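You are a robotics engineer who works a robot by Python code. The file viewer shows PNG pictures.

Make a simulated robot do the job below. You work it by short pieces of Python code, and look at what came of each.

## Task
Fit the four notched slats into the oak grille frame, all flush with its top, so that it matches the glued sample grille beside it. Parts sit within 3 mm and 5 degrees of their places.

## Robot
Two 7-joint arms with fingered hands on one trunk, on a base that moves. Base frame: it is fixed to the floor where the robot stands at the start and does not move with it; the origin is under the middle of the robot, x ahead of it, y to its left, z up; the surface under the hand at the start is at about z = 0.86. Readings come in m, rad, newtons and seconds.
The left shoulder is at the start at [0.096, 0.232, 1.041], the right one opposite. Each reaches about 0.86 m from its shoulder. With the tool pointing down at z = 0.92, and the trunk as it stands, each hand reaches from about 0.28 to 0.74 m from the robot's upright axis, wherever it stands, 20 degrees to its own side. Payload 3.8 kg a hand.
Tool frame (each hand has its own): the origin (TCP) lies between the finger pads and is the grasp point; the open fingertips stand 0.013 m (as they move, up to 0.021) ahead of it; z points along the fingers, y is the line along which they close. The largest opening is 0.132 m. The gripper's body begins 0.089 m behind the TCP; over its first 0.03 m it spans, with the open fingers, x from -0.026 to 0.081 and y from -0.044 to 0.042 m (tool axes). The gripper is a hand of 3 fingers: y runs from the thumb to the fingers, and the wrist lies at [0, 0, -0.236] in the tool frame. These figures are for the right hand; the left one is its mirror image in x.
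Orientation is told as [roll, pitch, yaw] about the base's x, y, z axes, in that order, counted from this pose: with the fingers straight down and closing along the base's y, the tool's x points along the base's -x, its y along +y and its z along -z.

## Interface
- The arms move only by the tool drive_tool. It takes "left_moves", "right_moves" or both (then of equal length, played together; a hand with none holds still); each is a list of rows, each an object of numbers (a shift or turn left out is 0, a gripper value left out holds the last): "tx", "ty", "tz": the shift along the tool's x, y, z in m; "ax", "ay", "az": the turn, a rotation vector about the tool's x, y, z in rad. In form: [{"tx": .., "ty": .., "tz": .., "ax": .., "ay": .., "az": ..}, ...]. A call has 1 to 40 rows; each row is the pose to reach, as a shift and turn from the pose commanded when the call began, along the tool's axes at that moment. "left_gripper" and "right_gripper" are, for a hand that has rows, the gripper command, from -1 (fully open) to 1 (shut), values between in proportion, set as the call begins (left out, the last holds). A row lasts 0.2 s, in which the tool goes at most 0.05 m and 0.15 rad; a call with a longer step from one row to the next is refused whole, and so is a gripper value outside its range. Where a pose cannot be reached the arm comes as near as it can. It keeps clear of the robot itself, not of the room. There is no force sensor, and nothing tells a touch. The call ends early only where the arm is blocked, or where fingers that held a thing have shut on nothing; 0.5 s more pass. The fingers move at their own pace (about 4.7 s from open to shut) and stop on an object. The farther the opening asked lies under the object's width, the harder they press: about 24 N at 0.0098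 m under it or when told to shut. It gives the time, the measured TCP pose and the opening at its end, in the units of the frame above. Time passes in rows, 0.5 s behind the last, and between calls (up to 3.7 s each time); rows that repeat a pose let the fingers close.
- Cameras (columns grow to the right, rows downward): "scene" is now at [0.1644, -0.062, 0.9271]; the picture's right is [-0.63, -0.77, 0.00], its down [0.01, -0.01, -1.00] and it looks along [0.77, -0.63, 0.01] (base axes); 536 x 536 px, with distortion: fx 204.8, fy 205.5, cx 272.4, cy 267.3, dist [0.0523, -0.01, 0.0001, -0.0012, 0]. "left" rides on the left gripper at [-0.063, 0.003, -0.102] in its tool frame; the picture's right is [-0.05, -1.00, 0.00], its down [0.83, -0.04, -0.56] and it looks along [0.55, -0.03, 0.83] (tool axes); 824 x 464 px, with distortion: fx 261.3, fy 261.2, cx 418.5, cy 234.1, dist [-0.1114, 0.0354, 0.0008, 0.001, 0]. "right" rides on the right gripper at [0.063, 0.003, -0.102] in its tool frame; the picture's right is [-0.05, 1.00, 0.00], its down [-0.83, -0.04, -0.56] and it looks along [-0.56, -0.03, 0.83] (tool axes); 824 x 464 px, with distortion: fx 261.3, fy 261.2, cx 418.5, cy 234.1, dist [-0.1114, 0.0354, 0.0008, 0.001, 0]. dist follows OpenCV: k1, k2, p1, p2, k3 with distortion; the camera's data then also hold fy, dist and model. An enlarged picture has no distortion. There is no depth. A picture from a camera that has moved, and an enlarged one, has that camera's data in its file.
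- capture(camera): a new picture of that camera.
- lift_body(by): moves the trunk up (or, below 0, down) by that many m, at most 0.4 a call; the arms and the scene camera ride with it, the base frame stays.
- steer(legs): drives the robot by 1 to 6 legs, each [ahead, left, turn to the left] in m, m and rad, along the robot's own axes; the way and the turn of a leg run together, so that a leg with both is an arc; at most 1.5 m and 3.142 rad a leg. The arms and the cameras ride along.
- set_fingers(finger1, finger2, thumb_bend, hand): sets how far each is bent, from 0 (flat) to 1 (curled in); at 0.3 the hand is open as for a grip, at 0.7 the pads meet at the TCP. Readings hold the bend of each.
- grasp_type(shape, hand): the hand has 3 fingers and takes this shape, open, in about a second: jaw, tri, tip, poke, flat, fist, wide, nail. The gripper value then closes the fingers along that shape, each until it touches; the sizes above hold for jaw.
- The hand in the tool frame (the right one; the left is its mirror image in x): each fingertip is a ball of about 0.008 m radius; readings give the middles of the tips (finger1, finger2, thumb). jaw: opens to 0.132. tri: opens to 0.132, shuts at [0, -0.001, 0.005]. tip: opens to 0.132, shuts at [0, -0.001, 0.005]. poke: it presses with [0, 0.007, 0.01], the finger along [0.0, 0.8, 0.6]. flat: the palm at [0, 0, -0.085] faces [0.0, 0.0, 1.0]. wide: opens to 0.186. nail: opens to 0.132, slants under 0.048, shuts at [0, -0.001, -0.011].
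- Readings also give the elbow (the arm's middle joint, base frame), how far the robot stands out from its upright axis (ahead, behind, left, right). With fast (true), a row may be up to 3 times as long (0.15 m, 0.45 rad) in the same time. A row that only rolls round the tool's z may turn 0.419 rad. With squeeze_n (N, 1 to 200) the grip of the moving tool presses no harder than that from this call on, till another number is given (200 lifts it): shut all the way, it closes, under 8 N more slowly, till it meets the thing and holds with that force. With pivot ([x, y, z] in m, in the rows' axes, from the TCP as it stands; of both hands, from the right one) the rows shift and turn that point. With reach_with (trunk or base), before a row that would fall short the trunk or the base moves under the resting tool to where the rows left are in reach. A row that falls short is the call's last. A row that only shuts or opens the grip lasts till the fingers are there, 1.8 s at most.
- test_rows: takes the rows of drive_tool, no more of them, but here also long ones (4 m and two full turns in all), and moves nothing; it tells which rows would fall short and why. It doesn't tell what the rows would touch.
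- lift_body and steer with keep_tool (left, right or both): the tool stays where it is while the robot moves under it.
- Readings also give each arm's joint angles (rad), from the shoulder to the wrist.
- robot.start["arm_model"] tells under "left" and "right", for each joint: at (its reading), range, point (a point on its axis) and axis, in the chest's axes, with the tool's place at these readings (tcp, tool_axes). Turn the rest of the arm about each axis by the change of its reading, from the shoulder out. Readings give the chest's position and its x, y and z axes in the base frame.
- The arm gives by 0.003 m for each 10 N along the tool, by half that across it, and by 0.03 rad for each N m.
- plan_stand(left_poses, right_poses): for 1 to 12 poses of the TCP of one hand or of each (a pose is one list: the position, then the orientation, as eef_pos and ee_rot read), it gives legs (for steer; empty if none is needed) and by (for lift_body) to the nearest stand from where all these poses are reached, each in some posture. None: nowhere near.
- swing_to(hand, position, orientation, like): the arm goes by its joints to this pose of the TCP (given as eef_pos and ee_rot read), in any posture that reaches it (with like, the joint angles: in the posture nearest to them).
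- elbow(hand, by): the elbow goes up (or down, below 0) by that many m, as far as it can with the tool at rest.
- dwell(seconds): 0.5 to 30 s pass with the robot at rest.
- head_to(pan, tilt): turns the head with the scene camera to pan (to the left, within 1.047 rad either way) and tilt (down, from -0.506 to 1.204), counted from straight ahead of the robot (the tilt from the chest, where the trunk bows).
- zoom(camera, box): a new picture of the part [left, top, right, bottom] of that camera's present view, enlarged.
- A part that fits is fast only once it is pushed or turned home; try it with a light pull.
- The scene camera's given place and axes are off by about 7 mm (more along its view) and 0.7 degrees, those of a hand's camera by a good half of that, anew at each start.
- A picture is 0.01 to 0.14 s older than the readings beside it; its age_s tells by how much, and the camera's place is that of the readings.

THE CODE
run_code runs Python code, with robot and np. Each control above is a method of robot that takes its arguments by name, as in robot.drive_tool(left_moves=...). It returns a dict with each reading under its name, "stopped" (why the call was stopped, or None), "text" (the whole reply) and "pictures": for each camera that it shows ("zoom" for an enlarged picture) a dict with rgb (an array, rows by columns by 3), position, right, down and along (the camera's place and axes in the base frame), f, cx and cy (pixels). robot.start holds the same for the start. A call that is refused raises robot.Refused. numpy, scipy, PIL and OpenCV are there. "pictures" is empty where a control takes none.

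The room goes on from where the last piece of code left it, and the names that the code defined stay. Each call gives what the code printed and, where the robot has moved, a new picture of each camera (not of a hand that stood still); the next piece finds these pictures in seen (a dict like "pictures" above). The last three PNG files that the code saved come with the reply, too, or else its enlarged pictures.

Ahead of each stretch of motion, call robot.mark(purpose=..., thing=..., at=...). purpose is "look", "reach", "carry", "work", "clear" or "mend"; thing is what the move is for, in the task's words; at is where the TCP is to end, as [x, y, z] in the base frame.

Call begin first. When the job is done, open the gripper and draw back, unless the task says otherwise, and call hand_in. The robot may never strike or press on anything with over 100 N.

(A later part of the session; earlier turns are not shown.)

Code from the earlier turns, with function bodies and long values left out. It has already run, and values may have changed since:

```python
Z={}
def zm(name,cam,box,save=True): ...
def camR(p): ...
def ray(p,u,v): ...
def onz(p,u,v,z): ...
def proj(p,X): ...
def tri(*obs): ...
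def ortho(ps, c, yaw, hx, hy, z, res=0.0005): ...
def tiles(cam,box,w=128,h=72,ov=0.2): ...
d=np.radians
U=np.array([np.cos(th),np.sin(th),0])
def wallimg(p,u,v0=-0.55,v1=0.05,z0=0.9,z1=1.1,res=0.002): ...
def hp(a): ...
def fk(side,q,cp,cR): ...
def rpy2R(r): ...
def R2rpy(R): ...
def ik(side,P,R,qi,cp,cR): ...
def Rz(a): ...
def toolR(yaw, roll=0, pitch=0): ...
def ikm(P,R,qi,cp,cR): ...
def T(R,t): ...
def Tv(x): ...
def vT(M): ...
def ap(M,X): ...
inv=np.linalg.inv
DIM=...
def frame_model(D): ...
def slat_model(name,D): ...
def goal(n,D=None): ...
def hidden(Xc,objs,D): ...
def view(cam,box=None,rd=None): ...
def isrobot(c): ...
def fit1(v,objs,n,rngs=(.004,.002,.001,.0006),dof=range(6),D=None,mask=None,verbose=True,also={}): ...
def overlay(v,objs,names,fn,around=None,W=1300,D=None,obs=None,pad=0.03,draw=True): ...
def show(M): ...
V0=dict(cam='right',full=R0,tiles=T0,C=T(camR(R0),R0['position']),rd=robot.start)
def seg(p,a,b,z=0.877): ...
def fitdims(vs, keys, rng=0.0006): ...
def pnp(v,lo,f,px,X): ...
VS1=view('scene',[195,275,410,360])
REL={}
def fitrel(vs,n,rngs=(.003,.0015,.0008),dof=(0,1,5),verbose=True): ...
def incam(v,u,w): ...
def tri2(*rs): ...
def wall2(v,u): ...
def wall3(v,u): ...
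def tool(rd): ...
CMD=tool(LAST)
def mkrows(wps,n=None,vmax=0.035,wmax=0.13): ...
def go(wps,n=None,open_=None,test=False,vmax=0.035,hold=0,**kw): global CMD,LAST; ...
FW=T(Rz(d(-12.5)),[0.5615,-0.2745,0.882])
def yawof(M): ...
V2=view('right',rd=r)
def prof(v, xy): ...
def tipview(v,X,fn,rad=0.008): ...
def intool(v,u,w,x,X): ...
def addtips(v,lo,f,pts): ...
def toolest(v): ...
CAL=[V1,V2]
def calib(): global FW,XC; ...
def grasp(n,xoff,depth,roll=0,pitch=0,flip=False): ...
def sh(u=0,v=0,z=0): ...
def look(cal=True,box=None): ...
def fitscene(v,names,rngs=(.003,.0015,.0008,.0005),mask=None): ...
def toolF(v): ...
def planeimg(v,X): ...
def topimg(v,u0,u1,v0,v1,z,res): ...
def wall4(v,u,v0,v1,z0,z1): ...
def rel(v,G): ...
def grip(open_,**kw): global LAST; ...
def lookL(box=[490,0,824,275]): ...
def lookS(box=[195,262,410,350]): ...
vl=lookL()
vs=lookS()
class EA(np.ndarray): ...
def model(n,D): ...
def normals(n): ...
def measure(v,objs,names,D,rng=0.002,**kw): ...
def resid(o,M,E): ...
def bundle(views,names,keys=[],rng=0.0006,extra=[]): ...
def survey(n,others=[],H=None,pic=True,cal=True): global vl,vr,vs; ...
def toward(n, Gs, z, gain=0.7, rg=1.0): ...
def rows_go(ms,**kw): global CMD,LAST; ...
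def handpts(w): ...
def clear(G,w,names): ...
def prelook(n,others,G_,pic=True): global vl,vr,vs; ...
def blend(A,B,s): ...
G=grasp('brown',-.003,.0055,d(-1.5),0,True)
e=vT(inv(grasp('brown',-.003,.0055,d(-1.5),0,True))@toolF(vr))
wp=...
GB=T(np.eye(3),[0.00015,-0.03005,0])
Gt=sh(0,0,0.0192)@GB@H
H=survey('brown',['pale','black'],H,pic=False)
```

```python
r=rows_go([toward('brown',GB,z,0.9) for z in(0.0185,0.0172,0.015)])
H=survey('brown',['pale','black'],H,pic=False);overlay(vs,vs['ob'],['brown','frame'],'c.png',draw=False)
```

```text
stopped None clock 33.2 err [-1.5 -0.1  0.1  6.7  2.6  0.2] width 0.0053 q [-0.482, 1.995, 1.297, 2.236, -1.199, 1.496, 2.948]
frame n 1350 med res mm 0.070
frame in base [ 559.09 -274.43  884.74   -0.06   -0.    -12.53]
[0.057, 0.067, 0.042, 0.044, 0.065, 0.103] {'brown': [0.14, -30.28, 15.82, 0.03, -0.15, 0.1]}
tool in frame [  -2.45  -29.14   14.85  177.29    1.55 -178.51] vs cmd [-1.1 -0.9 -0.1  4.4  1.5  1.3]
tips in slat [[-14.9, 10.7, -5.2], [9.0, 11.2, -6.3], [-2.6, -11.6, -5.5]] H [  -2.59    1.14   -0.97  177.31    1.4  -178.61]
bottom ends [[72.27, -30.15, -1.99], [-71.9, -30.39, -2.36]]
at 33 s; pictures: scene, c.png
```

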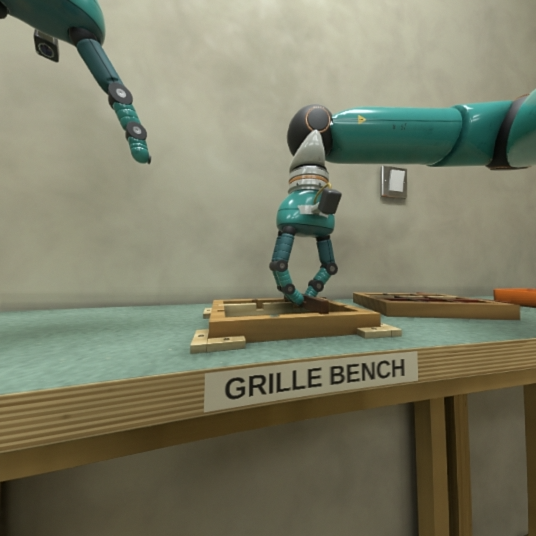

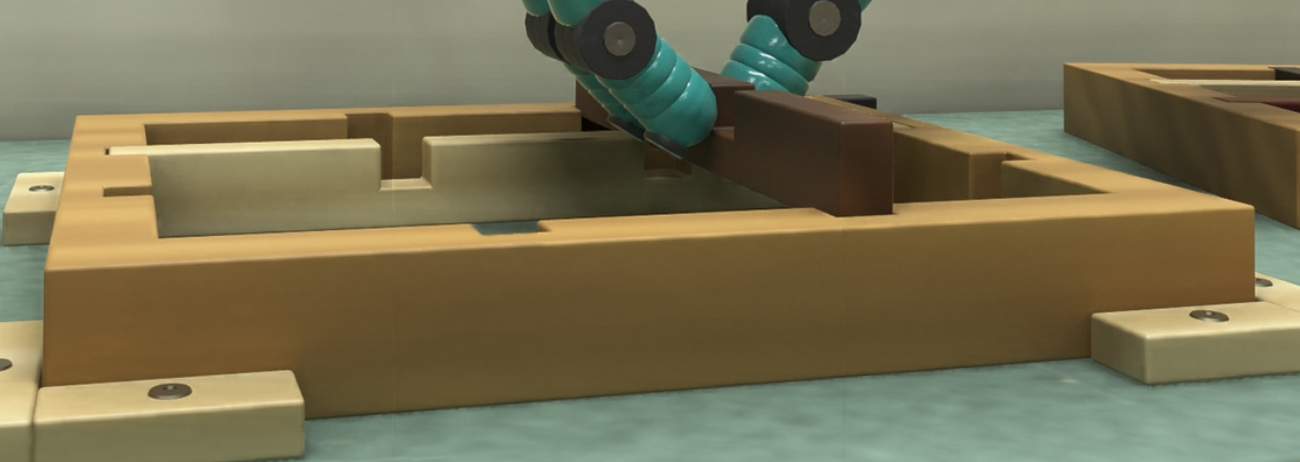

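```python
GB=T(np.eye(3),[0.00035,-0.03005,0])
robot.mark(purpose='work',thing='brown notched slat, pressed home in the frame',at=list(map(float,(FW@GB@H)[:3,3])))
r=rows_go([toward('brown',GB,z,0.9,0.5) for z in(0.013,0.010,0.008,0.0055)])
H=survey('brown',['pale','black'],H,pic=False)
if REL['brown'][2,3]<0.0075:
    r=rows_go([toward('brown',GB,z,0.5,0.5) for z in(0.003,0.0005,-0.0014)])
    H=survey('brown',['pale','black'],H,pic=False)
overlay(vs,vs['ob'],['brown','frame'],'c.png',draw=False)
```

```text
stopped None clock 34.3 err [-0.6 -0.1  0.1  6.5  1.3 -0.7] width 0.0053 q [-0.494, 1.997, 1.274, 2.25, -1.223, 1.464, 2.955]
frame n 1309 med res mm 0.083
frame in base [ 558.49 -274.75  885.18   -0.1     0.01  -12.56]
[0.068, 0.055, 0.039, 0.05, 0.063, 0.043] {'brown': [-0.46, -29.59, 4.87, -0.1, -0.29, -0.06]}
tool in frame [  -3.12  -28.42    3.87  177.32    1.56 -178.47] vs cmd [-0.2 -0.5  0.6  4.6  0.  -0.3]
tips in slat [[-15.0, 10.7, -5.2], [8.6, 10.3, -6.8], [-1.8, -11.2, -5.6]] H [  -2.66    1.17   -0.99  177.21    1.27 -178.42]
bottom ends [[71.72, -29.69, -12.76], [-72.46, -29.55, -13.49]]
stopped None clock 35.1 err [-0.4  0.6 -0.6  7.4 -1.2 -0.3] width 0.0053 q [-0.501, 1.997, 1.262, 2.253, -1.236, 1.449, 2.953]
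frame n 1340 med res mm 0.071
frame in base [ 558.78 -274.59  885.31   -0.16    0.07  -12.53]
[0.071, 0.1, 0.04, 0.077, 0.064, 0.094] {'brown': [-0.49, -29.73, 0.22, 0.12, -0.04, 0.04]}
tool in frame [  -2.61  -28.63   -1.18  177.24    1.58 -178.52] vs cmd [-0.3 -0.4 -0.6  4.3 -2.9  0.9]
tips in slat [[-14.5, 10.7, -5.7], [9.6, 12.2, -7.0], [-1.8, -10.6, -5.8]] H [  -2.12    1.09   -1.4   177.36    1.53 -178.56]
bottom ends [[71.61, -29.64, -17.72], [-72.57, -29.74, -17.83]]
at 35 s; pictures: scene, right, c.png
```

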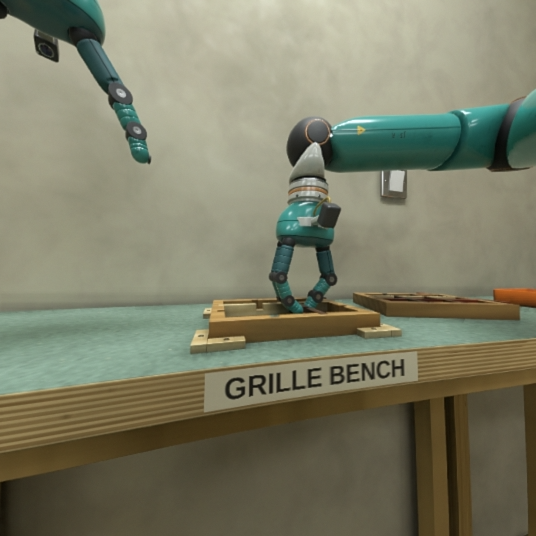

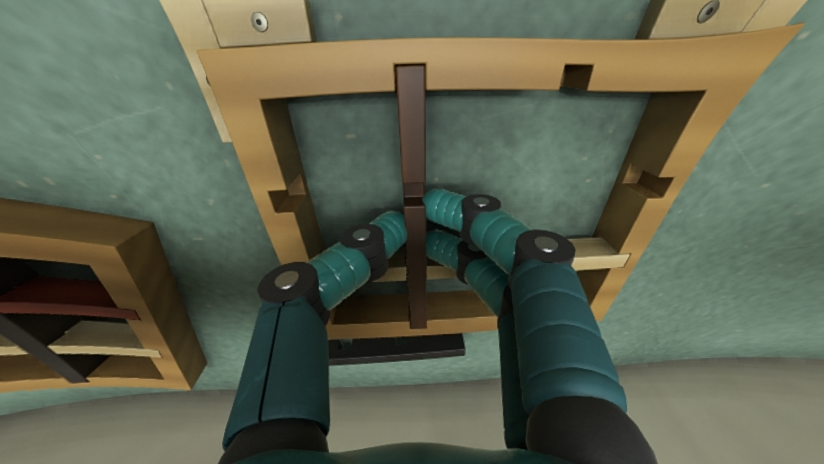

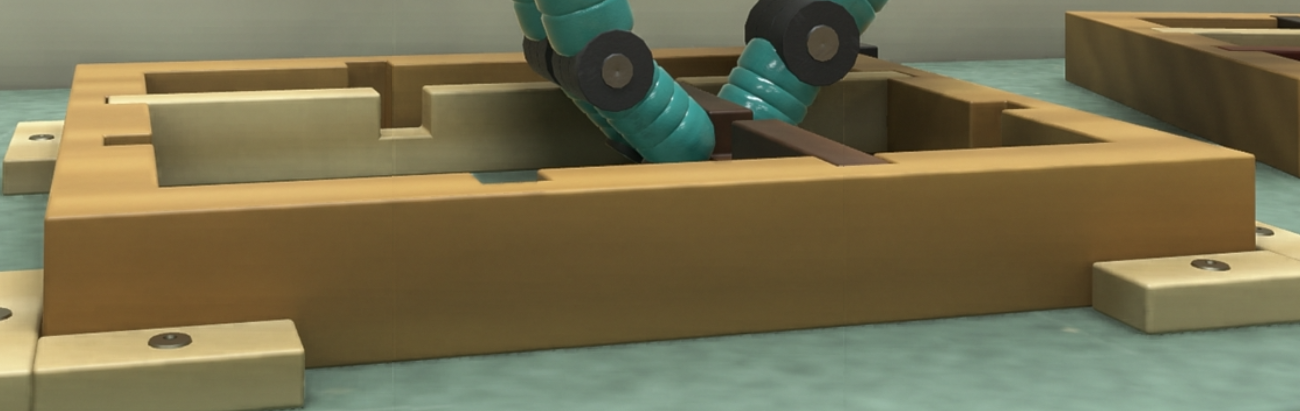

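```python
calib()
vl2=lookL([690,200,824,330]);vl2['ob']={k:M.copy() for k,M in vl['ob'].items()}
keep=REL['red'].copy();fitrel([vl2],'red',(.003,.001));REL['red']=keep
for uv in[(320,238),(328,216),(322,208)]: pass
GR=T(Rz(np.pi/2),[-0.0232,0.0001,0])
G=grasp('red',0.0,.006,d(-2),0,True);Hr=inv(REL['red'])@G
print(clear(G,.016,['sample']),clear(GR@Hr,.016,['frame','pale','brown']))
# camera housing extent from the scene picture taken on the way in
Ms=inv(VS1['ob']['frame'])@inv(VS1['C']);Mt=inv(toolF(V2))@Ms
for uv in[(436,175),(408,158),(400,235),(154,177),(154,248)]:
    o,dd=ray(Z['c'] if False else None,*uv) if False else (None,None)
o,dd=incam(VS1,341,159);M=inv(toolF(V2));o=ap(M,o);dd=M[:3,:3]@dd;print('camera corner',o+dd*(0.003-o[1])/dd[1])
o,dd=incam(VS1,272,160);o=ap(M,o);dd=M[:3,:3]@dd;print('box corner',o+dd*(0.003-o[1])/dd[1])
o,dd=incam(V0,175,205);print('tray',o+dd*(0.0-o[2])/dd[2])
def turnpath(A,B,ang,ss,lift):
    out=[]
    for s in ss:
        R=Rz(ang*s)@A[:3,:3];out.append(T(R,A[:3,3]*(1-s)+B[:3,3]*s+[0,0,lift*np.sin(np.pi*s)**.5]))
    return out
up=sh(0,0,.028)@CMD;end=FW@sh(0,0,.029)@G
ang=(yawof(end)-yawof(up))%(2*np.pi);print(ang)
wp=[up]+turnpath(up,end,ang,(.15,.5,.85),.016)+[end]
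go(wp+[FW@G],test=True)
overlay(vl2,vl2['ob'],['red'],'a.png',W=700,pad=.1)
```

```text
x [ 5.16  0.06 -2.69 -3.62  4.75 -5.01 -2.71 -0.35  2.8  -1.22 -0.2   0.18  0.01  0.69]
sd [0.21 0.21 0.5  0.48 0.48 1.62 0.19 0.19 0.52 1.6  0.22 0.24 0.45 0.45]
FW [ 558.79 -274.85  884.8     0.      0.04  -12.57]
view res [[-0.3 -0.8  0.7 -0.9 -0.7  0.9]
 [ 0.4 -0.4 -0.2 -0.1 -0.5  0.5]
 [-0.2  0.   0.3 -0.9 -0.7 -0.2]
 [ 0.1 -0.1  0.4 -1.4 -1.   0.3]] tip rms 0.4111045524489113
red [  89.05 -457.29   -6.      0.      0.   -178.52] [(106, 0.17)]
{'sample': [48.6, 49.9, 3.1]} {'frame': [6.2, 6.2, 45.9], 'pale': [50.0, 50.0, 7.9], 'brown': [4.9, 28.9, 16.9]}
camera corner [ 0.0849  0.003  -0.1246]
box corner [-0.0455  0.003  -0.1324]
tray [ 0.0632 -0.546   0.    ]
3.126583117660422
34 every row is in reach
right fingertips at the last pose, as now bent (base frame): [[0.556, -0.753, 0.872], [0.533, -0.748, 0.871], [0.549, -0.729, 0.872]]
at 35 s; pictures: scene, a.png
```

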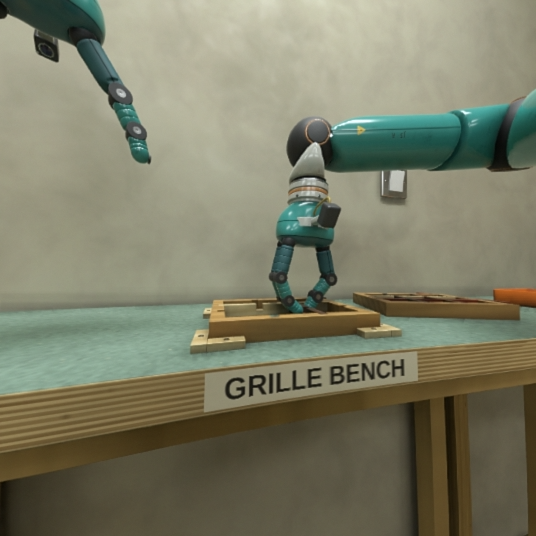

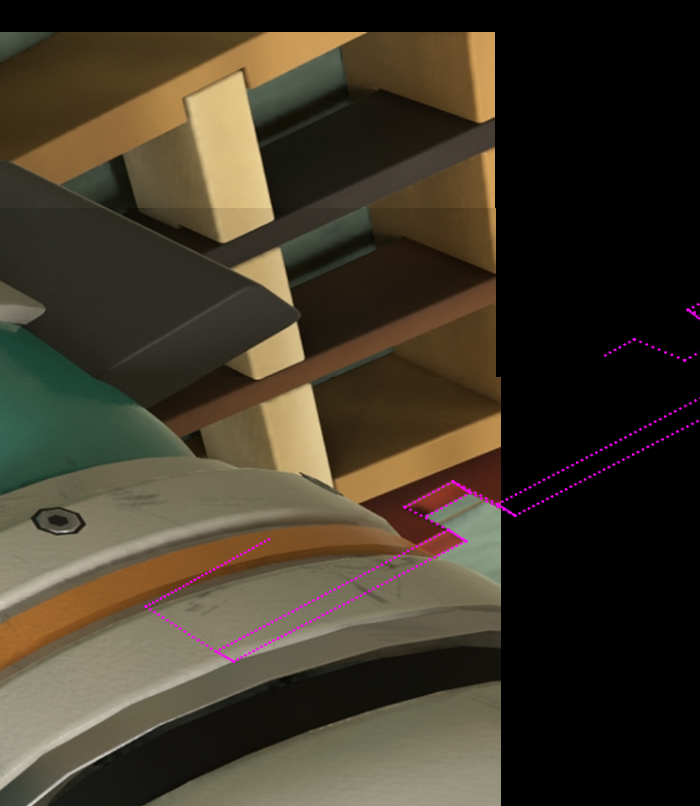

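```python
robot.mark(purpose='clear',thing='brown notched slat',at=list(map(float,up[:3,3])))
r=grip(0.016)
robot.mark(purpose='reach',thing='red notched slat',at=list(map(float,(FW@G)[:3,3])))
r=go(wp)
prelook('red',['pale','brown','black','sample'],G)
```

```text
stopped None clock 36.3 width 0.0149 tips [[0.0122, 0.0159, 0.0058], [-0.0131, 0.0154, 0.0048], [-0.0002, -0.0174, 0.0046]] [0.5495, -0.3013, 0.8827]
rows 32 stopped None clock 43.1 pos [0.5464, -0.7413, 0.9067] [0.032, -0.002, 2.93] err(tool mm,mrad) [-0.7  0.4 -0.2  2.9 -1.5  4.3]
  width 0.0154 tips [[0.0122, 0.0159, 0.0058], [-0.0131, 0.0154, 0.0048], [-0.0002, -0.0174, 0.0046]] q [-0.675, 1.51, 1.372, 1.293, -1.536, 1.801, -1.592] chest [0.1733, -0.0869, 1.0269]
frame n 883 med res mm 0.052
frame in base [ 559.94 -275.09  885.71    0.17   -0.03  -12.74]
red [  89.58 -457.52   -6.      0.      0.   -179.18] [(281, 0.08)]
tool in frame [  89.77 -457.5    22.38  178.08    0.13    0.63] vs cmd [-0.4 -0.  -0.7  1.4 -2.2  1.1] goal [  90.12 -457.53   -7.29  178.      0.      0.69]
tips in slat [[-12.3, 16.1, 23.1], [13.0, 15.5, 24.1], [-0.0, -17.3, 23.2]]
at 43 s; pictures: scene, right, a.png
```

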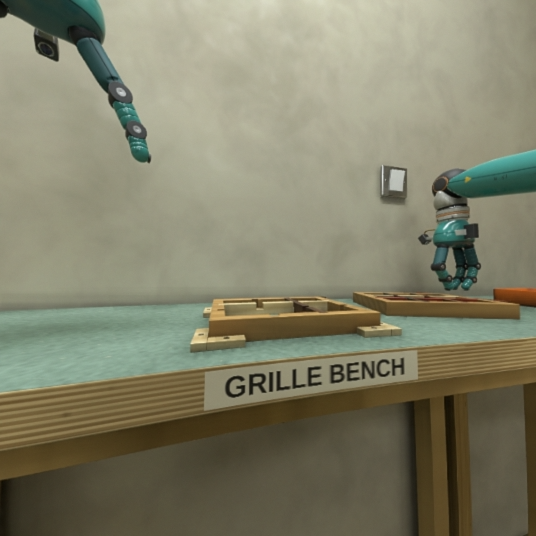

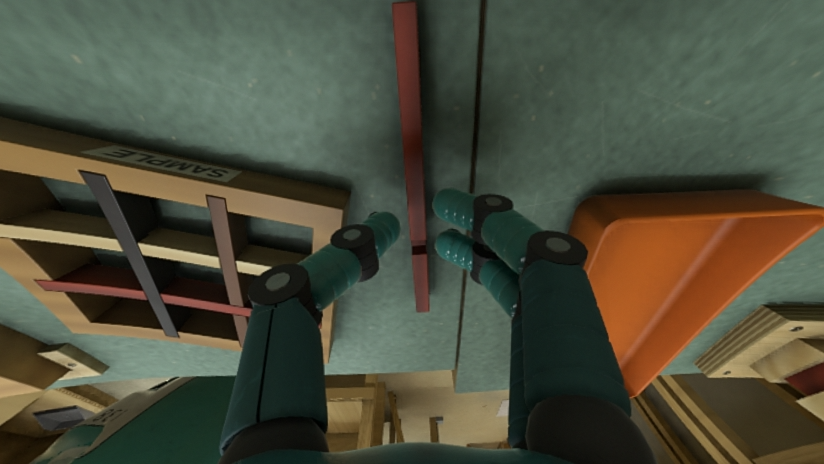

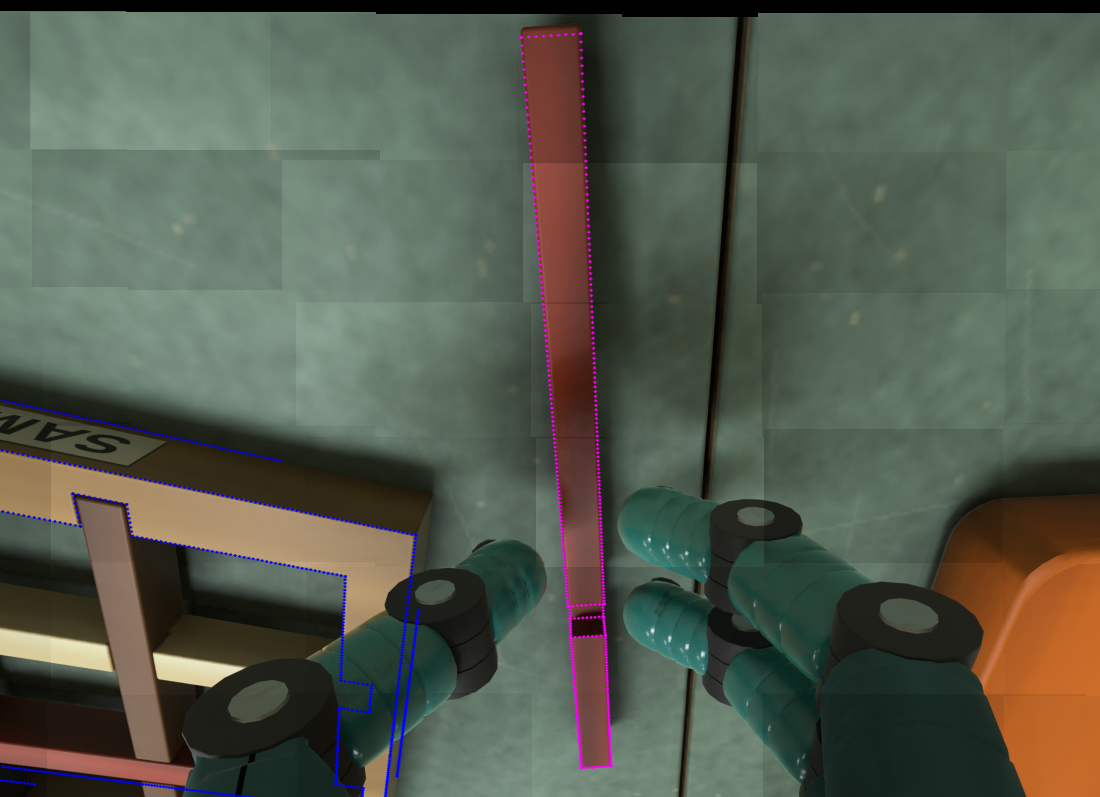

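```python
DIM['Ll']=0.09205
fitrel([vr],'red',(.003,.002,.001,.0006),(0,1,2,4,5));fitrel([vr],'red',(.002,.001,.0006),(0,1,2,4,5))
REL['red']=T(Rz(yawof(REL['red'])),[REL['red'][0,3],REL['red'][1,3],-0.006])
G=grasp('red',0.0,.006,d(-2),0,True)
r=go([blend(FW@G,rel(vr,G),0.7)],n=4)
prelook('red',['pale','brown','black','sample'],G)
e=vT(inv(grasp('red',0.0,.006,d(-2),0,True))@toolF(vr));print(e*1000)
if np.abs(e[:3]).max()<0.0018:
    r=grip(0.0,squeeze_n=10)
    vr=look();fitscene(vr,['sample']);fitrel([vr],'red',(.003,.002,.001,.0006),(0,1,2,4,5));H=inv(REL['red'])@toolF(vr);print(show(H))
    overlay(vr,vr['ob'],['red'],'a.png',pad=.3,W=700)
```

```text
red [  90.39 -457.52   -4.7    -0.      0.22 -179.18] [(281, 0.04)]
red [  90.39 -457.52   -4.7    -0.      0.23 -179.18] [(281, 0.04)]
rows 4 stopped None clock 44.3 pos [0.5471, -0.7415, 0.8746] [0.031, -0.002, 2.937] err(tool mm,mrad) [-0.5  0.   2.4  4.8 -2.8  0.3]
  width 0.0154 tips [[0.0122, 0.0159, 0.0058], [-0.0131, 0.0154, 0.0048], [-0.0002, -0.0174, 0.0046]] q [-0.661, 1.489, 1.276, 1.321, -1.524, 1.717, -1.592] chest [0.1733, -0.087, 1.0269]
frame n 527 med res mm 0.038
frame in base [ 559.61 -274.85  884.17    0.09   -0.02  -12.63]
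red [  89.09 -457.55   -6.      0.      0.   -179.29] [(265, 0.07)]
tool in frame [  90.05 -458.75   -8.45  178.14    0.12    0.97] vs cmd [-0.7  0.8  0.7  3.4 -3.5 -1.9] goal [  90.4  -457.86   -7.29  178.      0.      0.82]
tips in slat [[-13.2, 17.2, -7.8], [12.1, 16.8, -6.7], [-0.7, -16.0, -7.6]]
[ 0.9471  0.8395  1.194   2.4129 -1.8805 -4.6661]
stopped None clock 45.6 width 0.0046 tips [[0.012, 0.0105, 0.0059], [-0.0116, 0.0125, 0.0054], [0.0002, -0.0112, 0.004]] [0.5471, -0.7415, 0.8748]
frame n 500 med res mm 0.037
frame in base [ 559.57 -274.75  884.27    0.1     0.    -12.62]
red [  89.71 -459.34   -3.85    0.      0.55 -178.21] [(244, 0.03)]
[ -0.25  -0.46  -4.39 178.11   0.65 179.17]
at 46 s; pictures: scene, right, a.png
```

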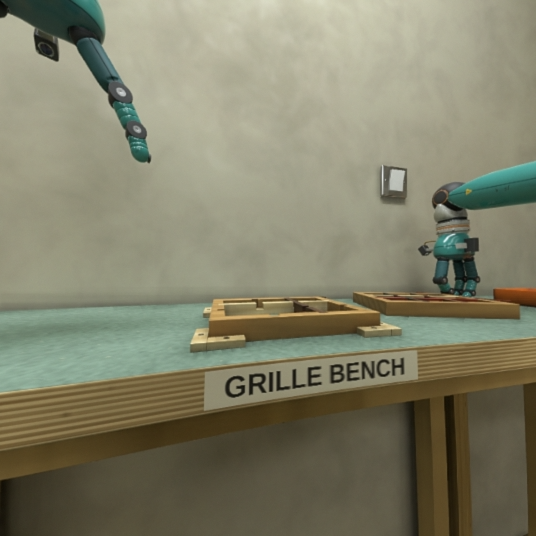

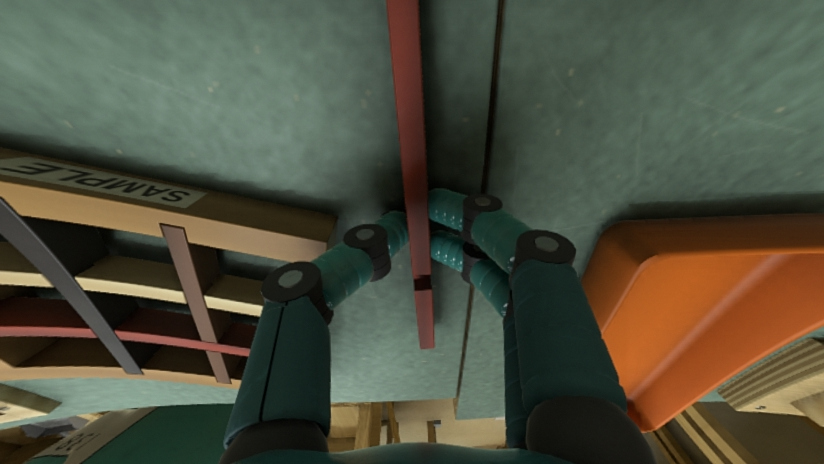

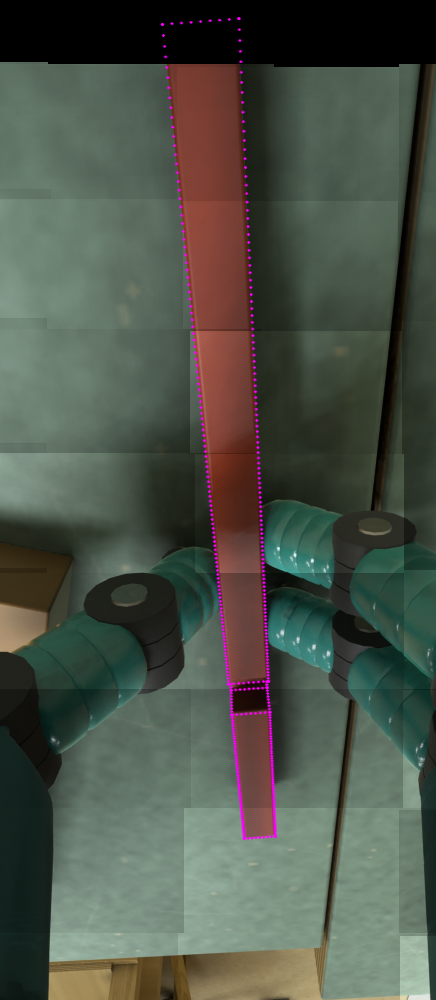

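```python
CAL[:]=CAL[:-2];calib()
REL['red']=T(Rz(yawof(REL['red'])),[0.0893,REL['red'][1,3],-0.0055]);H=inv(REL['red'])@toolF(vr)
robot.mark(purpose='carry',thing='red notched slat',at=list(map(float,(FW@GR@H)[:3,3])))
up=sh(0,0,.036)@CMD;end=FW@sh(0,-0.004,0.034)@GR@H
ang=-((yawof(up)-yawof(end))%(2*np.pi));print(ang)
wp=[up]+turnpath(up,end,ang,(.12,.5,.88),.018)+[end,FW@sh(0,0,0.0235)@GR@H]
go(wp,test=True,vmax=0.03)
r=go(wp,vmax=0.03)
H=survey('red',['pale','brown','black'],H)
for n in('pale','brown'): fitrel([vr,vl,vs],n,(.001,.0006),range(6))
```

```text
x [ 5.16  0.06 -2.69 -3.62  4.75 -5.01 -2.71 -0.35  2.8  -1.22 -0.2   0.18  0.01  0.69]
sd [0.21 0.21 0.5  0.48 0.48 1.62 0.19 0.19 0.52 1.6  0.22 0.24 0.45 0.45]
FW [ 558.79 -274.85  884.8     0.      0.04  -12.57]
view res [[-0.3 -0.8  0.7 -0.9 -0.7  0.9]
 [ 0.4 -0.4 -0.2 -0.1 -0.5  0.5]
 [-0.2  0.   0.3 -0.9 -0.7 -0.2]
 [ 0.1 -0.1  0.4 -1.4 -1.   0.3]] tip rms 0.4111045524489113
-1.60052252223906
24 every row is in reach
right fingertips at the last pose, as now bent (base frame): [[0.523, -0.28, 0.899], [0.528, -0.256, 0.9], [0.547, -0.273, 0.901]]
rows 24 stopped None clock 50.6 pos [0.5364, -0.2705, 0.9046] [0.04, -0.002, 1.342] err(tool mm,mrad) [ 0.   0.   1.  -6.4 -0.2 -5.1]
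  width 0.0036 tips [[0.012, 0.0105, 0.0059], [-0.0114, 0.011, 0.0057], [-0.0008, -0.0105, 0.0046]] q [-0.681, 2.119, 1.531, 2.194, -1.136, 1.55, 1.51] chest [0.1734, -0.087, 1.0264]
frame n 1613 med res mm 0.072
frame in base [ 559.62 -274.32  884.18    0.05   -0.24  -12.45]
[0.035, 0.055, 0.039, 0.062, 0.076, 0.048] {'red': [-22.52, -1.21, 23.84, -0.39, -0.58, 90.18]}
tool in frame [-22.58  -1.11  21.   177.64   0.13 -90.67] vs cmd [ 0.5 -0.2 -0.2 -8.4 -0.6 -2.8]
tips in slat [[-11.8, 11.0, -8.1], [11.6, 11.2, -8.1], [0.7, -10.2, -7.9]] H [  0.07   0.08  -2.84 177.25  -0.45 179.15]
bottom ends [[-22.68, 91.02, 6.77], [-22.11, -93.07, 4.91]]
pale [ 23.21  -0.01   0.15  -0.1   -0.04 -90.04] [(281, 0.05), (320, 0.06), (84, 0.12)]
brown [  0.1  -29.8    0.18  -0.37  -0.     0.08] [(244, 0.07), (118, 0.08), (143, 0.07)]
at 51 s; pictures: scene, right, b.png, c.png
```

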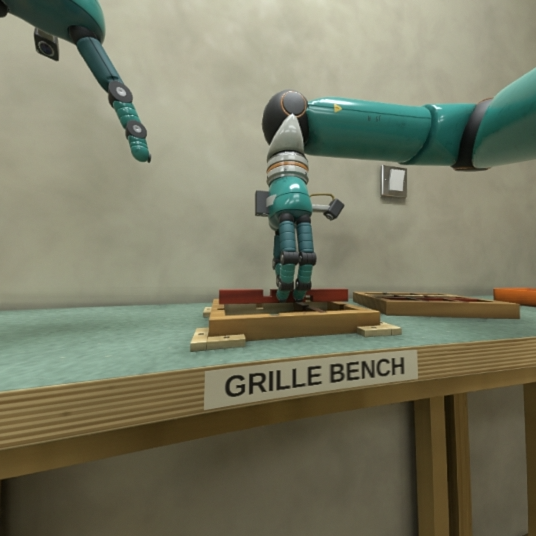

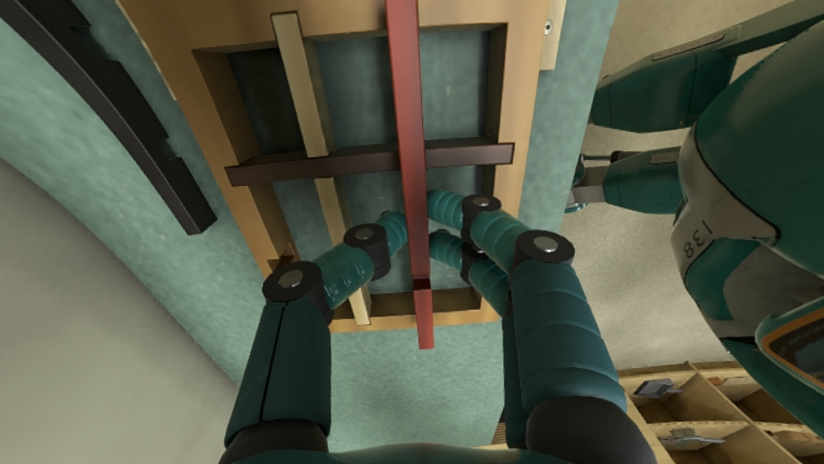

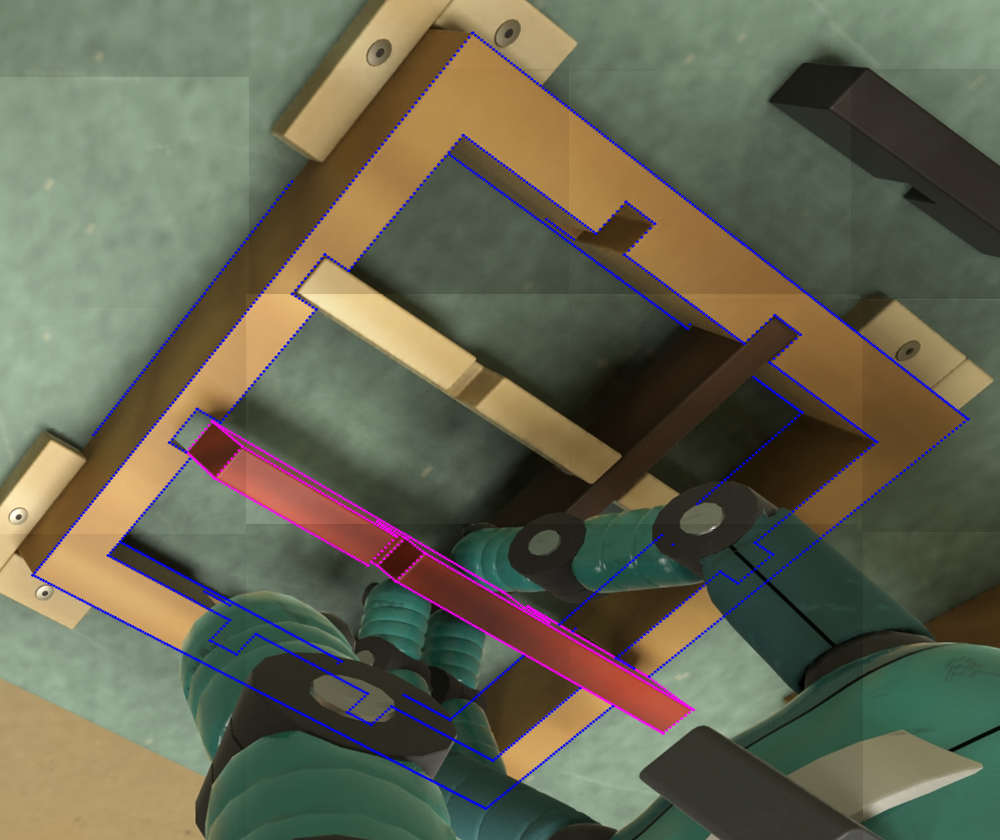

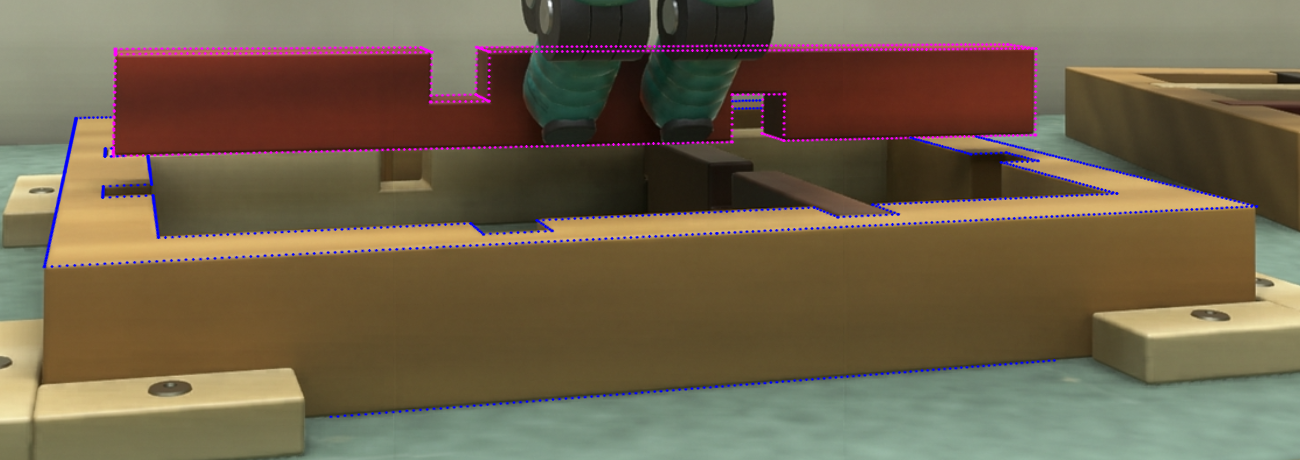

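```python
GR=T(Rz(np.pi/2),[-0.0230,0.0001,0])
print(clear(GR@H,.016,['frame','pale','brown']))
Gt=sh(0,0,0.0195)@GR@H
r=go([blend(FW@Gt,rel(vr,Gt),0.5)],n=2)
H=survey('red',['pale','brown','black'],H,pic=False);overlay(vs,vs['ob'],['red','frame'],'c.png',draw=False)
```

```text
{'frame': [5.8, 5.9, 44.0], 'pale': [49.5, 49.2, 6.0], 'brown': [5.3, 29.3, 16.7]}
rows 2 stopped None clock 51.3 pos [0.5364, -0.2696, 0.9016] [0.041, 0.005, 1.332] err(tool mm,mrad) [ 0.2 -0.1 -0.2  3.4 -3.3  3.1]
  width 0.0036 tips [[0.012, 0.0105, 0.0059], [-0.0114, 0.011, 0.0057], [-0.0008, -0.0105, 0.0046]] q [-0.787, 2.131, 1.623, 2.196, -1.162, 1.559, 1.534] chest [0.1728, -0.0879, 1.0279]
frame n 1627 med res mm 0.050
frame in base [ 559.25 -275.32  885.17    0.01   -0.15  -12.56]
[0.033, 0.057, 0.039, 0.061, 0.076, 0.06] {'red': [-22.97, 0.61, 19.84, -0.5, -0.1, 89.71]}
tool in frame [-23.03   0.72  17.01 177.54  -0.33 -91.14] vs cmd [-0.3 -0.1 -0.5  0.7 -2.6  3.6]
tips in slat [[-11.8, 11.1, -8.1], [11.6, 11.2, -8.0], [0.7, -10.2, -8.0]] H [  0.1    0.09  -2.82 177.04  -0.44 179.15]
bottom ends [[-22.34, 92.69, 2.0], [-23.28, -91.41, 1.68]]
at 51 s; pictures: scene, right, c.png
```

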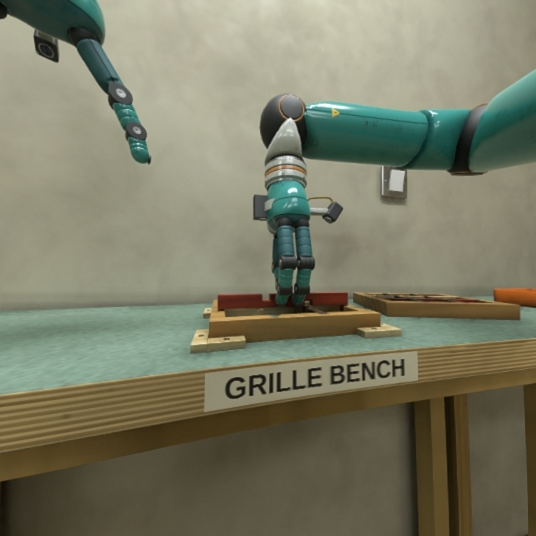

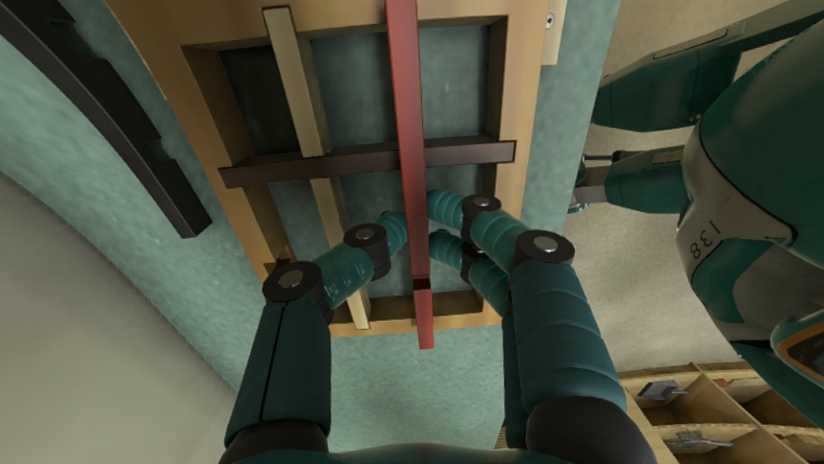

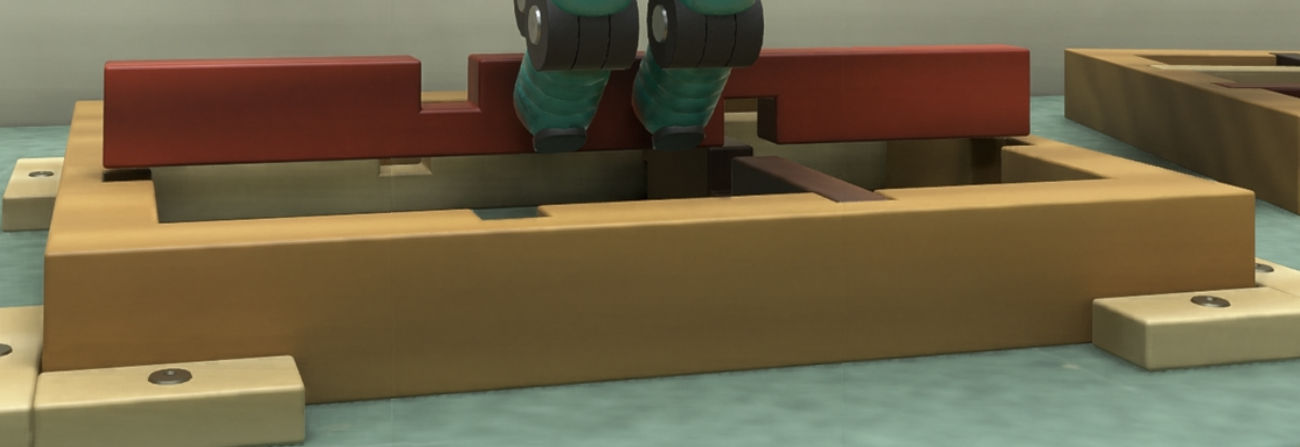

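```python
oth=['pale','brown','black']
def level(n,Gs,z): 
    e=vT(inv(Gs)@REL[n]);return e[2]<z+0.0015 and abs(e[4])<0.012
r=rows_go([toward('red',GR,z,0.8,0.8) for z in(0.0190,0.0175,0.015)])
H=survey('red',oth,H,pic=False)
if level('red',GR,0.015):
    robot.mark(purpose='work',thing='red notched slat, pressed home in the frame',at=list(map(float,(FW@GR@H)[:3,3])))
    r=rows_go([toward('red',GR,z,0.7,0.5) for z in(0.0125,0.010,0.008,0.0055)])
    H=survey('red',oth,H,pic=False)
    if level('red',GR,0.0055):
        r=rows_go([toward('red',GR,z,0.5,0.5) for z in(0.003,0.0005,-0.0013)])
        H=survey('red',oth,H,pic=False)
overlay(vs,vs['ob'],['red','frame'],'c.png',draw=False)
```

```text
stopped None clock 52.4 err [ 0.1 -0.9 -0.1 -2.6  2.4 -1.5] width 0.0036 q [-0.794, 2.135, 1.609, 2.192, -1.166, 1.553, 1.52]
frame n 1651 med res mm 0.050
frame in base [ 559.68 -274.42  884.57    0.03   -0.07  -12.52]
[0.031, 0.054, 0.038, 0.061, 0.074, 0.072] {'red': [-22.95, -0.39, 14.49, 0.22, 0.41, 90.18]}
tool in frame [-23.09  -0.35  11.65 176.94  -0.71 -90.66] vs cmd [ 0.3 -0.1  0.1 -2.7  2.8 -0.4]
tips in slat [[-11.8, 11.1, -8.2], [11.6, 11.2, -8.1], [0.7, -10.1, -8.0]] H [  0.06   0.12  -2.85 177.15  -0.3  179.16]
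bottom ends [[-23.31, 91.53, -4.17], [-22.74, -92.57, -2.84]]
stopped None clock 53.5 err [-0.4 -0.8  0.2 -1.4 -0.9 -3.3] width 0.003 q [-0.806, 2.131, 1.592, 2.206, -1.187, 1.522, 1.518]
frame n 1631 med res mm 0.053
frame in base [ 559.45 -274.88  885.06    0.01   -0.05  -12.53]
[0.034, 0.059, 0.039, 0.052, 0.072, 0.097] {'red': [-22.88, -0.02, 5.39, -0.37, -1.2, 89.85]}
tool in frame [-22.83   0.19   2.61 177.09  -0.25 -90.66] vs cmd [ 0.2 -0.4  0.1 -1.9 -1.6 -2.2]
tips in slat [[-11.9, 10.9, -7.8], [11.5, 11.2, -8.1], [0.7, -10.3, -8.0]] H [  0.15  -0.03  -2.79 176.73  -1.45 179.5 ]
bottom ends [[-22.53, 92.39, -10.68], [-23.0, -91.67, -14.53]]
at 54 s; pictures: scene, right, c.png
```

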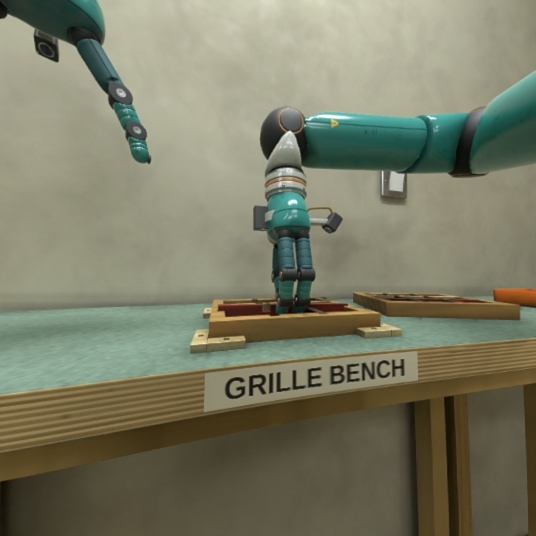

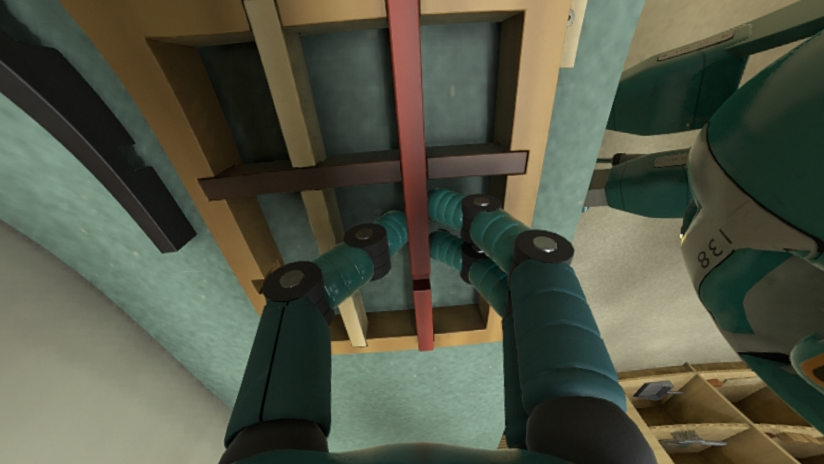

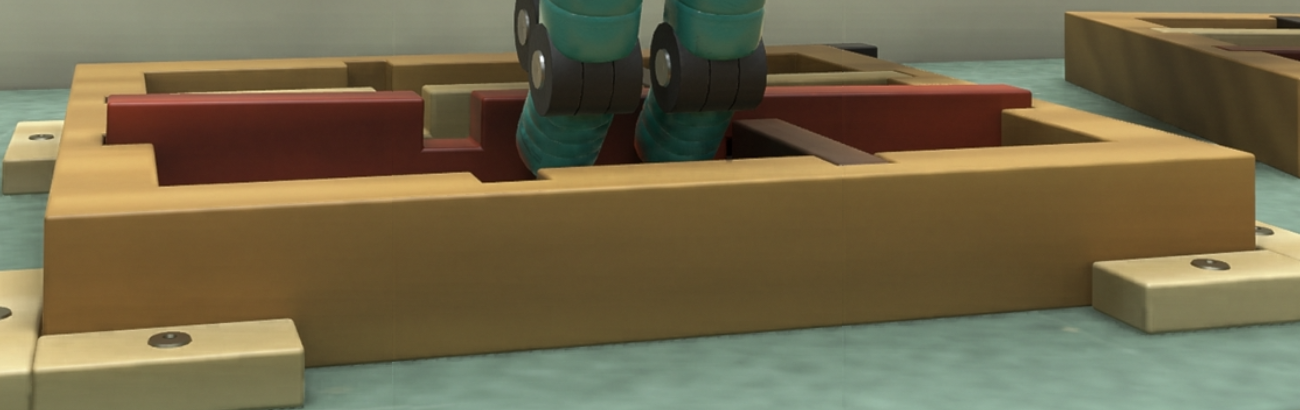

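```python
r=rows_go([toward('red',GR,z,0.8,0.8) for z in(0.003,0.0005,-0.0013)])
H=survey('red',oth,H,pic=False)
overlay(vs,vs['ob'],['red','frame'],'c.png',draw=False)
for n in('pale','brown'): fitrel([vr,vl,vs],n,(.001,.0006),range(6))
fitrel([vr,vl],'black',(.002,.001,.0006))
GK=T(np.eye(3),[0,0.030,0])
for dp in(.003,.004,.005):
    G=grasp('black',0,dp,d(-2));Hk=inv(REL['black'])@G
    print(dp,clear(G,.016,['frame']),[(z,clear(sh(0,0,z)@GK@Hk,.007,['pale','red'])) for z in(.008,.010)])
```

```text
stopped None clock 54.3 err [-0.3 -0.   0.9  0.6 -0.8 -1.1] width 0.003 q [-0.81, 2.145, 1.58, 2.204, -1.196, 1.52, 1.527]
frame n 1641 med res mm 0.066
frame in base [ 559.41 -274.95  884.12    0.02   -0.07  -12.55]
[0.041, 0.066, 0.039, 0.06, 0.058, 0.132] {'red': [-23.44, 0.17, 0.11, -0.61, 0.01, 90.02]}
tool in frame [-23.42   0.22  -3.   176.91  -1.23 -90.63] vs cmd [ 0.2  0.2 -1.  -0.1 -1.3 -0.6]
tips in slat [[-11.9, 11.0, -8.1], [11.5, 11.2, -8.3], [0.6, -10.2, -8.4]] H [  0.05   0.01  -3.11 176.3   -1.23 179.37]
bottom ends [[-23.27, 92.22, -17.91], [-23.22, -91.88, -17.87]]
pale [ 23.19   0.06   0.14  -0.03   0.   -90.04] [(289, 0.04), (288, 0.06), (221, 0.1)]
brown [  0.27 -29.84   0.19  -0.18  -0.03   0.07] [(284, 0.07), (139, 0.08), (85, 0.07)]
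black [119.44 -66.03  -6.     0.     0.   -87.27] [(242, 0.12), (402, 0.05)]
0.003 {'frame': [3.4, 2.5, 47.7]} [(0.008, {'pale': [-0.2, 22.6, 11.0], 'red': [22.8, -0.0, 11.2]}), (0.01, {'pale': [1.1, 23.0, 11.6], 'red': [23.2, 1.3, 11.8]})]
0.004 {'frame': [2.7, 1.9, 47.7]} [(0.008, {'pale': [-0.8, 22.5, 10.7], 'red': [22.7, -0.6, 10.9]}), (0.01, {'pale': [0.4, 22.8, 11.3], 'red': [23.0, 0.6, 11.5]})]
0.005 {'frame': [2.1, 1.2, 47.7]} [(0.008, {'pale': [-1.2, 22.4, 10.5], 'red': [22.6, -1.0, 10.7]}), (0.01, {'pale': [-0.2, 22.6, 11.0], 'red': [22.8, -0.0, 11.2]})]
at 54 s; pictures: scene, right, c.png
```

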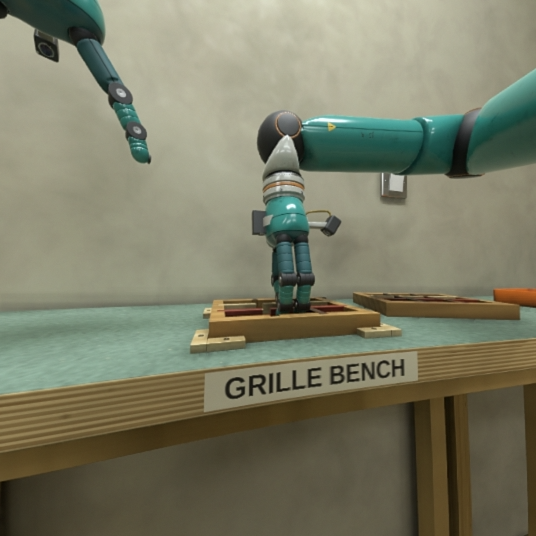

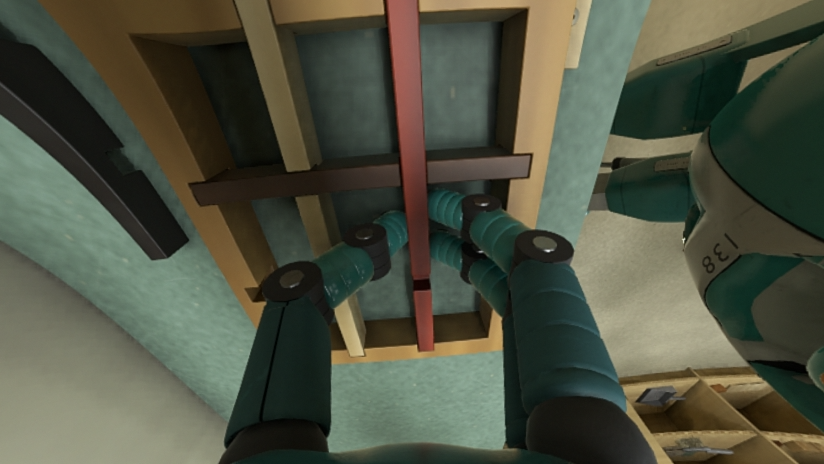

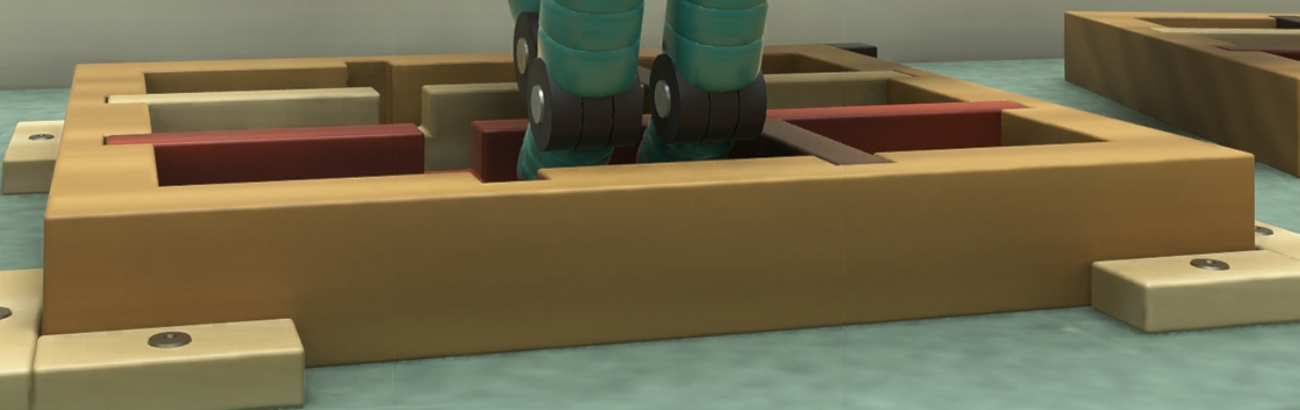

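```python
r=rows_go([T(np.eye(3),U*0.0006+[0,0,0.0008])@CMD])
robot.mark(purpose='clear',thing='red notched slat',at=list(map(float,CMD[:3,3]+[0,0,.028])))
r=grip(0.016)
calib()
G=grasp('black',0,.003,d(-2))
robot.mark(purpose='reach',thing='black notched slat',at=list(map(float,(FW@G)[:3,3])))
up=sh(0,0,.028)@CMD;end=FW@sh(0,0,.027)@G;mid=sh(0,0,.016)@blend(up,end,.55)
r=go([up,mid,end],vmax=0.025)
prelook('black',['pale','brown','red'],G)
vl=lookL();fit1(vl,vl['ob'],'frame',(.002,.001,.0007),verbose=False);vs=lookS();fit1(vs,vs['ob'],'frame',(.002,.001,.0007),verbose=False)
for n in('pale','brown','red'): fitrel([vr,vl,vs],n,(.001,.0006),range(6))
```

```text
stopped None clock 54.6 err [-0.3  0.5  1.8  0.6 -0.8 -1.1] width 0.003 q [-0.81, 2.145, 1.58, 2.204, -1.196, 1.52, 1.525]
stopped None clock 55.8 width 0.0167 tips [[0.0122, 0.0165, 0.0046], [-0.0116, 0.0156, 0.0045], [-0.0002, -0.0175, 0.0039]] [0.5367, -0.2697, 0.8809]
x [ 5.09  0.19 -2.5  -3.81  4.6  -4.42 -2.55 -0.22  2.58 -1.59 -0.25  0.29  0.18  0.55]
sd [0.19 0.18 0.48 0.44 0.44 1.43 0.17 0.18 0.5  1.41 0.22 0.24 0.41 0.41]
FW [ 558.95 -274.72  884.58    0.01    0.03  -12.59]
view res [[-0.4  0.3  0.4 -2.   0.2 -0. ]
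 [ 0.5  0.6 -0.2 -0.2  0.3  0.8]
 [ 0.   0.4  0.3  0.4 -0.1  0.8]
 [-0.   0.5 -0.6  0.   0.2  0.3]] tip rms 0.41147841423827575
rows 10 stopped None clock 58.2 pos [0.6612, -0.3657, 0.9056] [0.041, 0.001, 1.396] err(tool mm,mrad) [ 0.5 -0.5  1.6 -5.6  1.1  2.7]
  width 0.0167 tips [[0.0122, 0.0165, 0.0046], [-0.0116, 0.0156, 0.0045], [-0.0002, -0.0175, 0.0039]] q [-0.785, 2.115, 1.471, 1.698, -1.229, 1.613, 0.941] chest [0.1727, -0.088, 1.0279]
frame n 1310 med res mm 0.048
frame in base [ 559.01 -274.13  884.68   -0.08    0.04  -12.57]
black [119.32 -65.92  -6.     0.     0.   -87.29] [(206, 0.03)]
tool in frame [119.8  -67.52  21.97 177.66   0.08 -87.47] vs cmd [ 1.5 -0.7  0.7 -5.9 -1.4  3.4] goal [119.1  -66.05  -4.29 178.     0.   -87.27]
tips in slat [[13.8, -16.3, 24.0], [-10.0, -15.3, 24.1], [1.5, 17.7, 23.4]]
pale [ 23.21  -0.02   0.1    0.09   0.01 -90.05] [(105, 0.08), (418, 0.07), (277, 0.1)]
brown [  0.11 -29.85   0.11  -0.16   0.02   0.04] [(158, 0.07), (246, 0.06), (192, 0.05)]
red [-23.49   0.04   0.11  -0.81   0.03  90.  ] [(194, 0.06), (409, 0.06), (285, 0.11)]
at 58 s; pictures: scene, right, a.png
```

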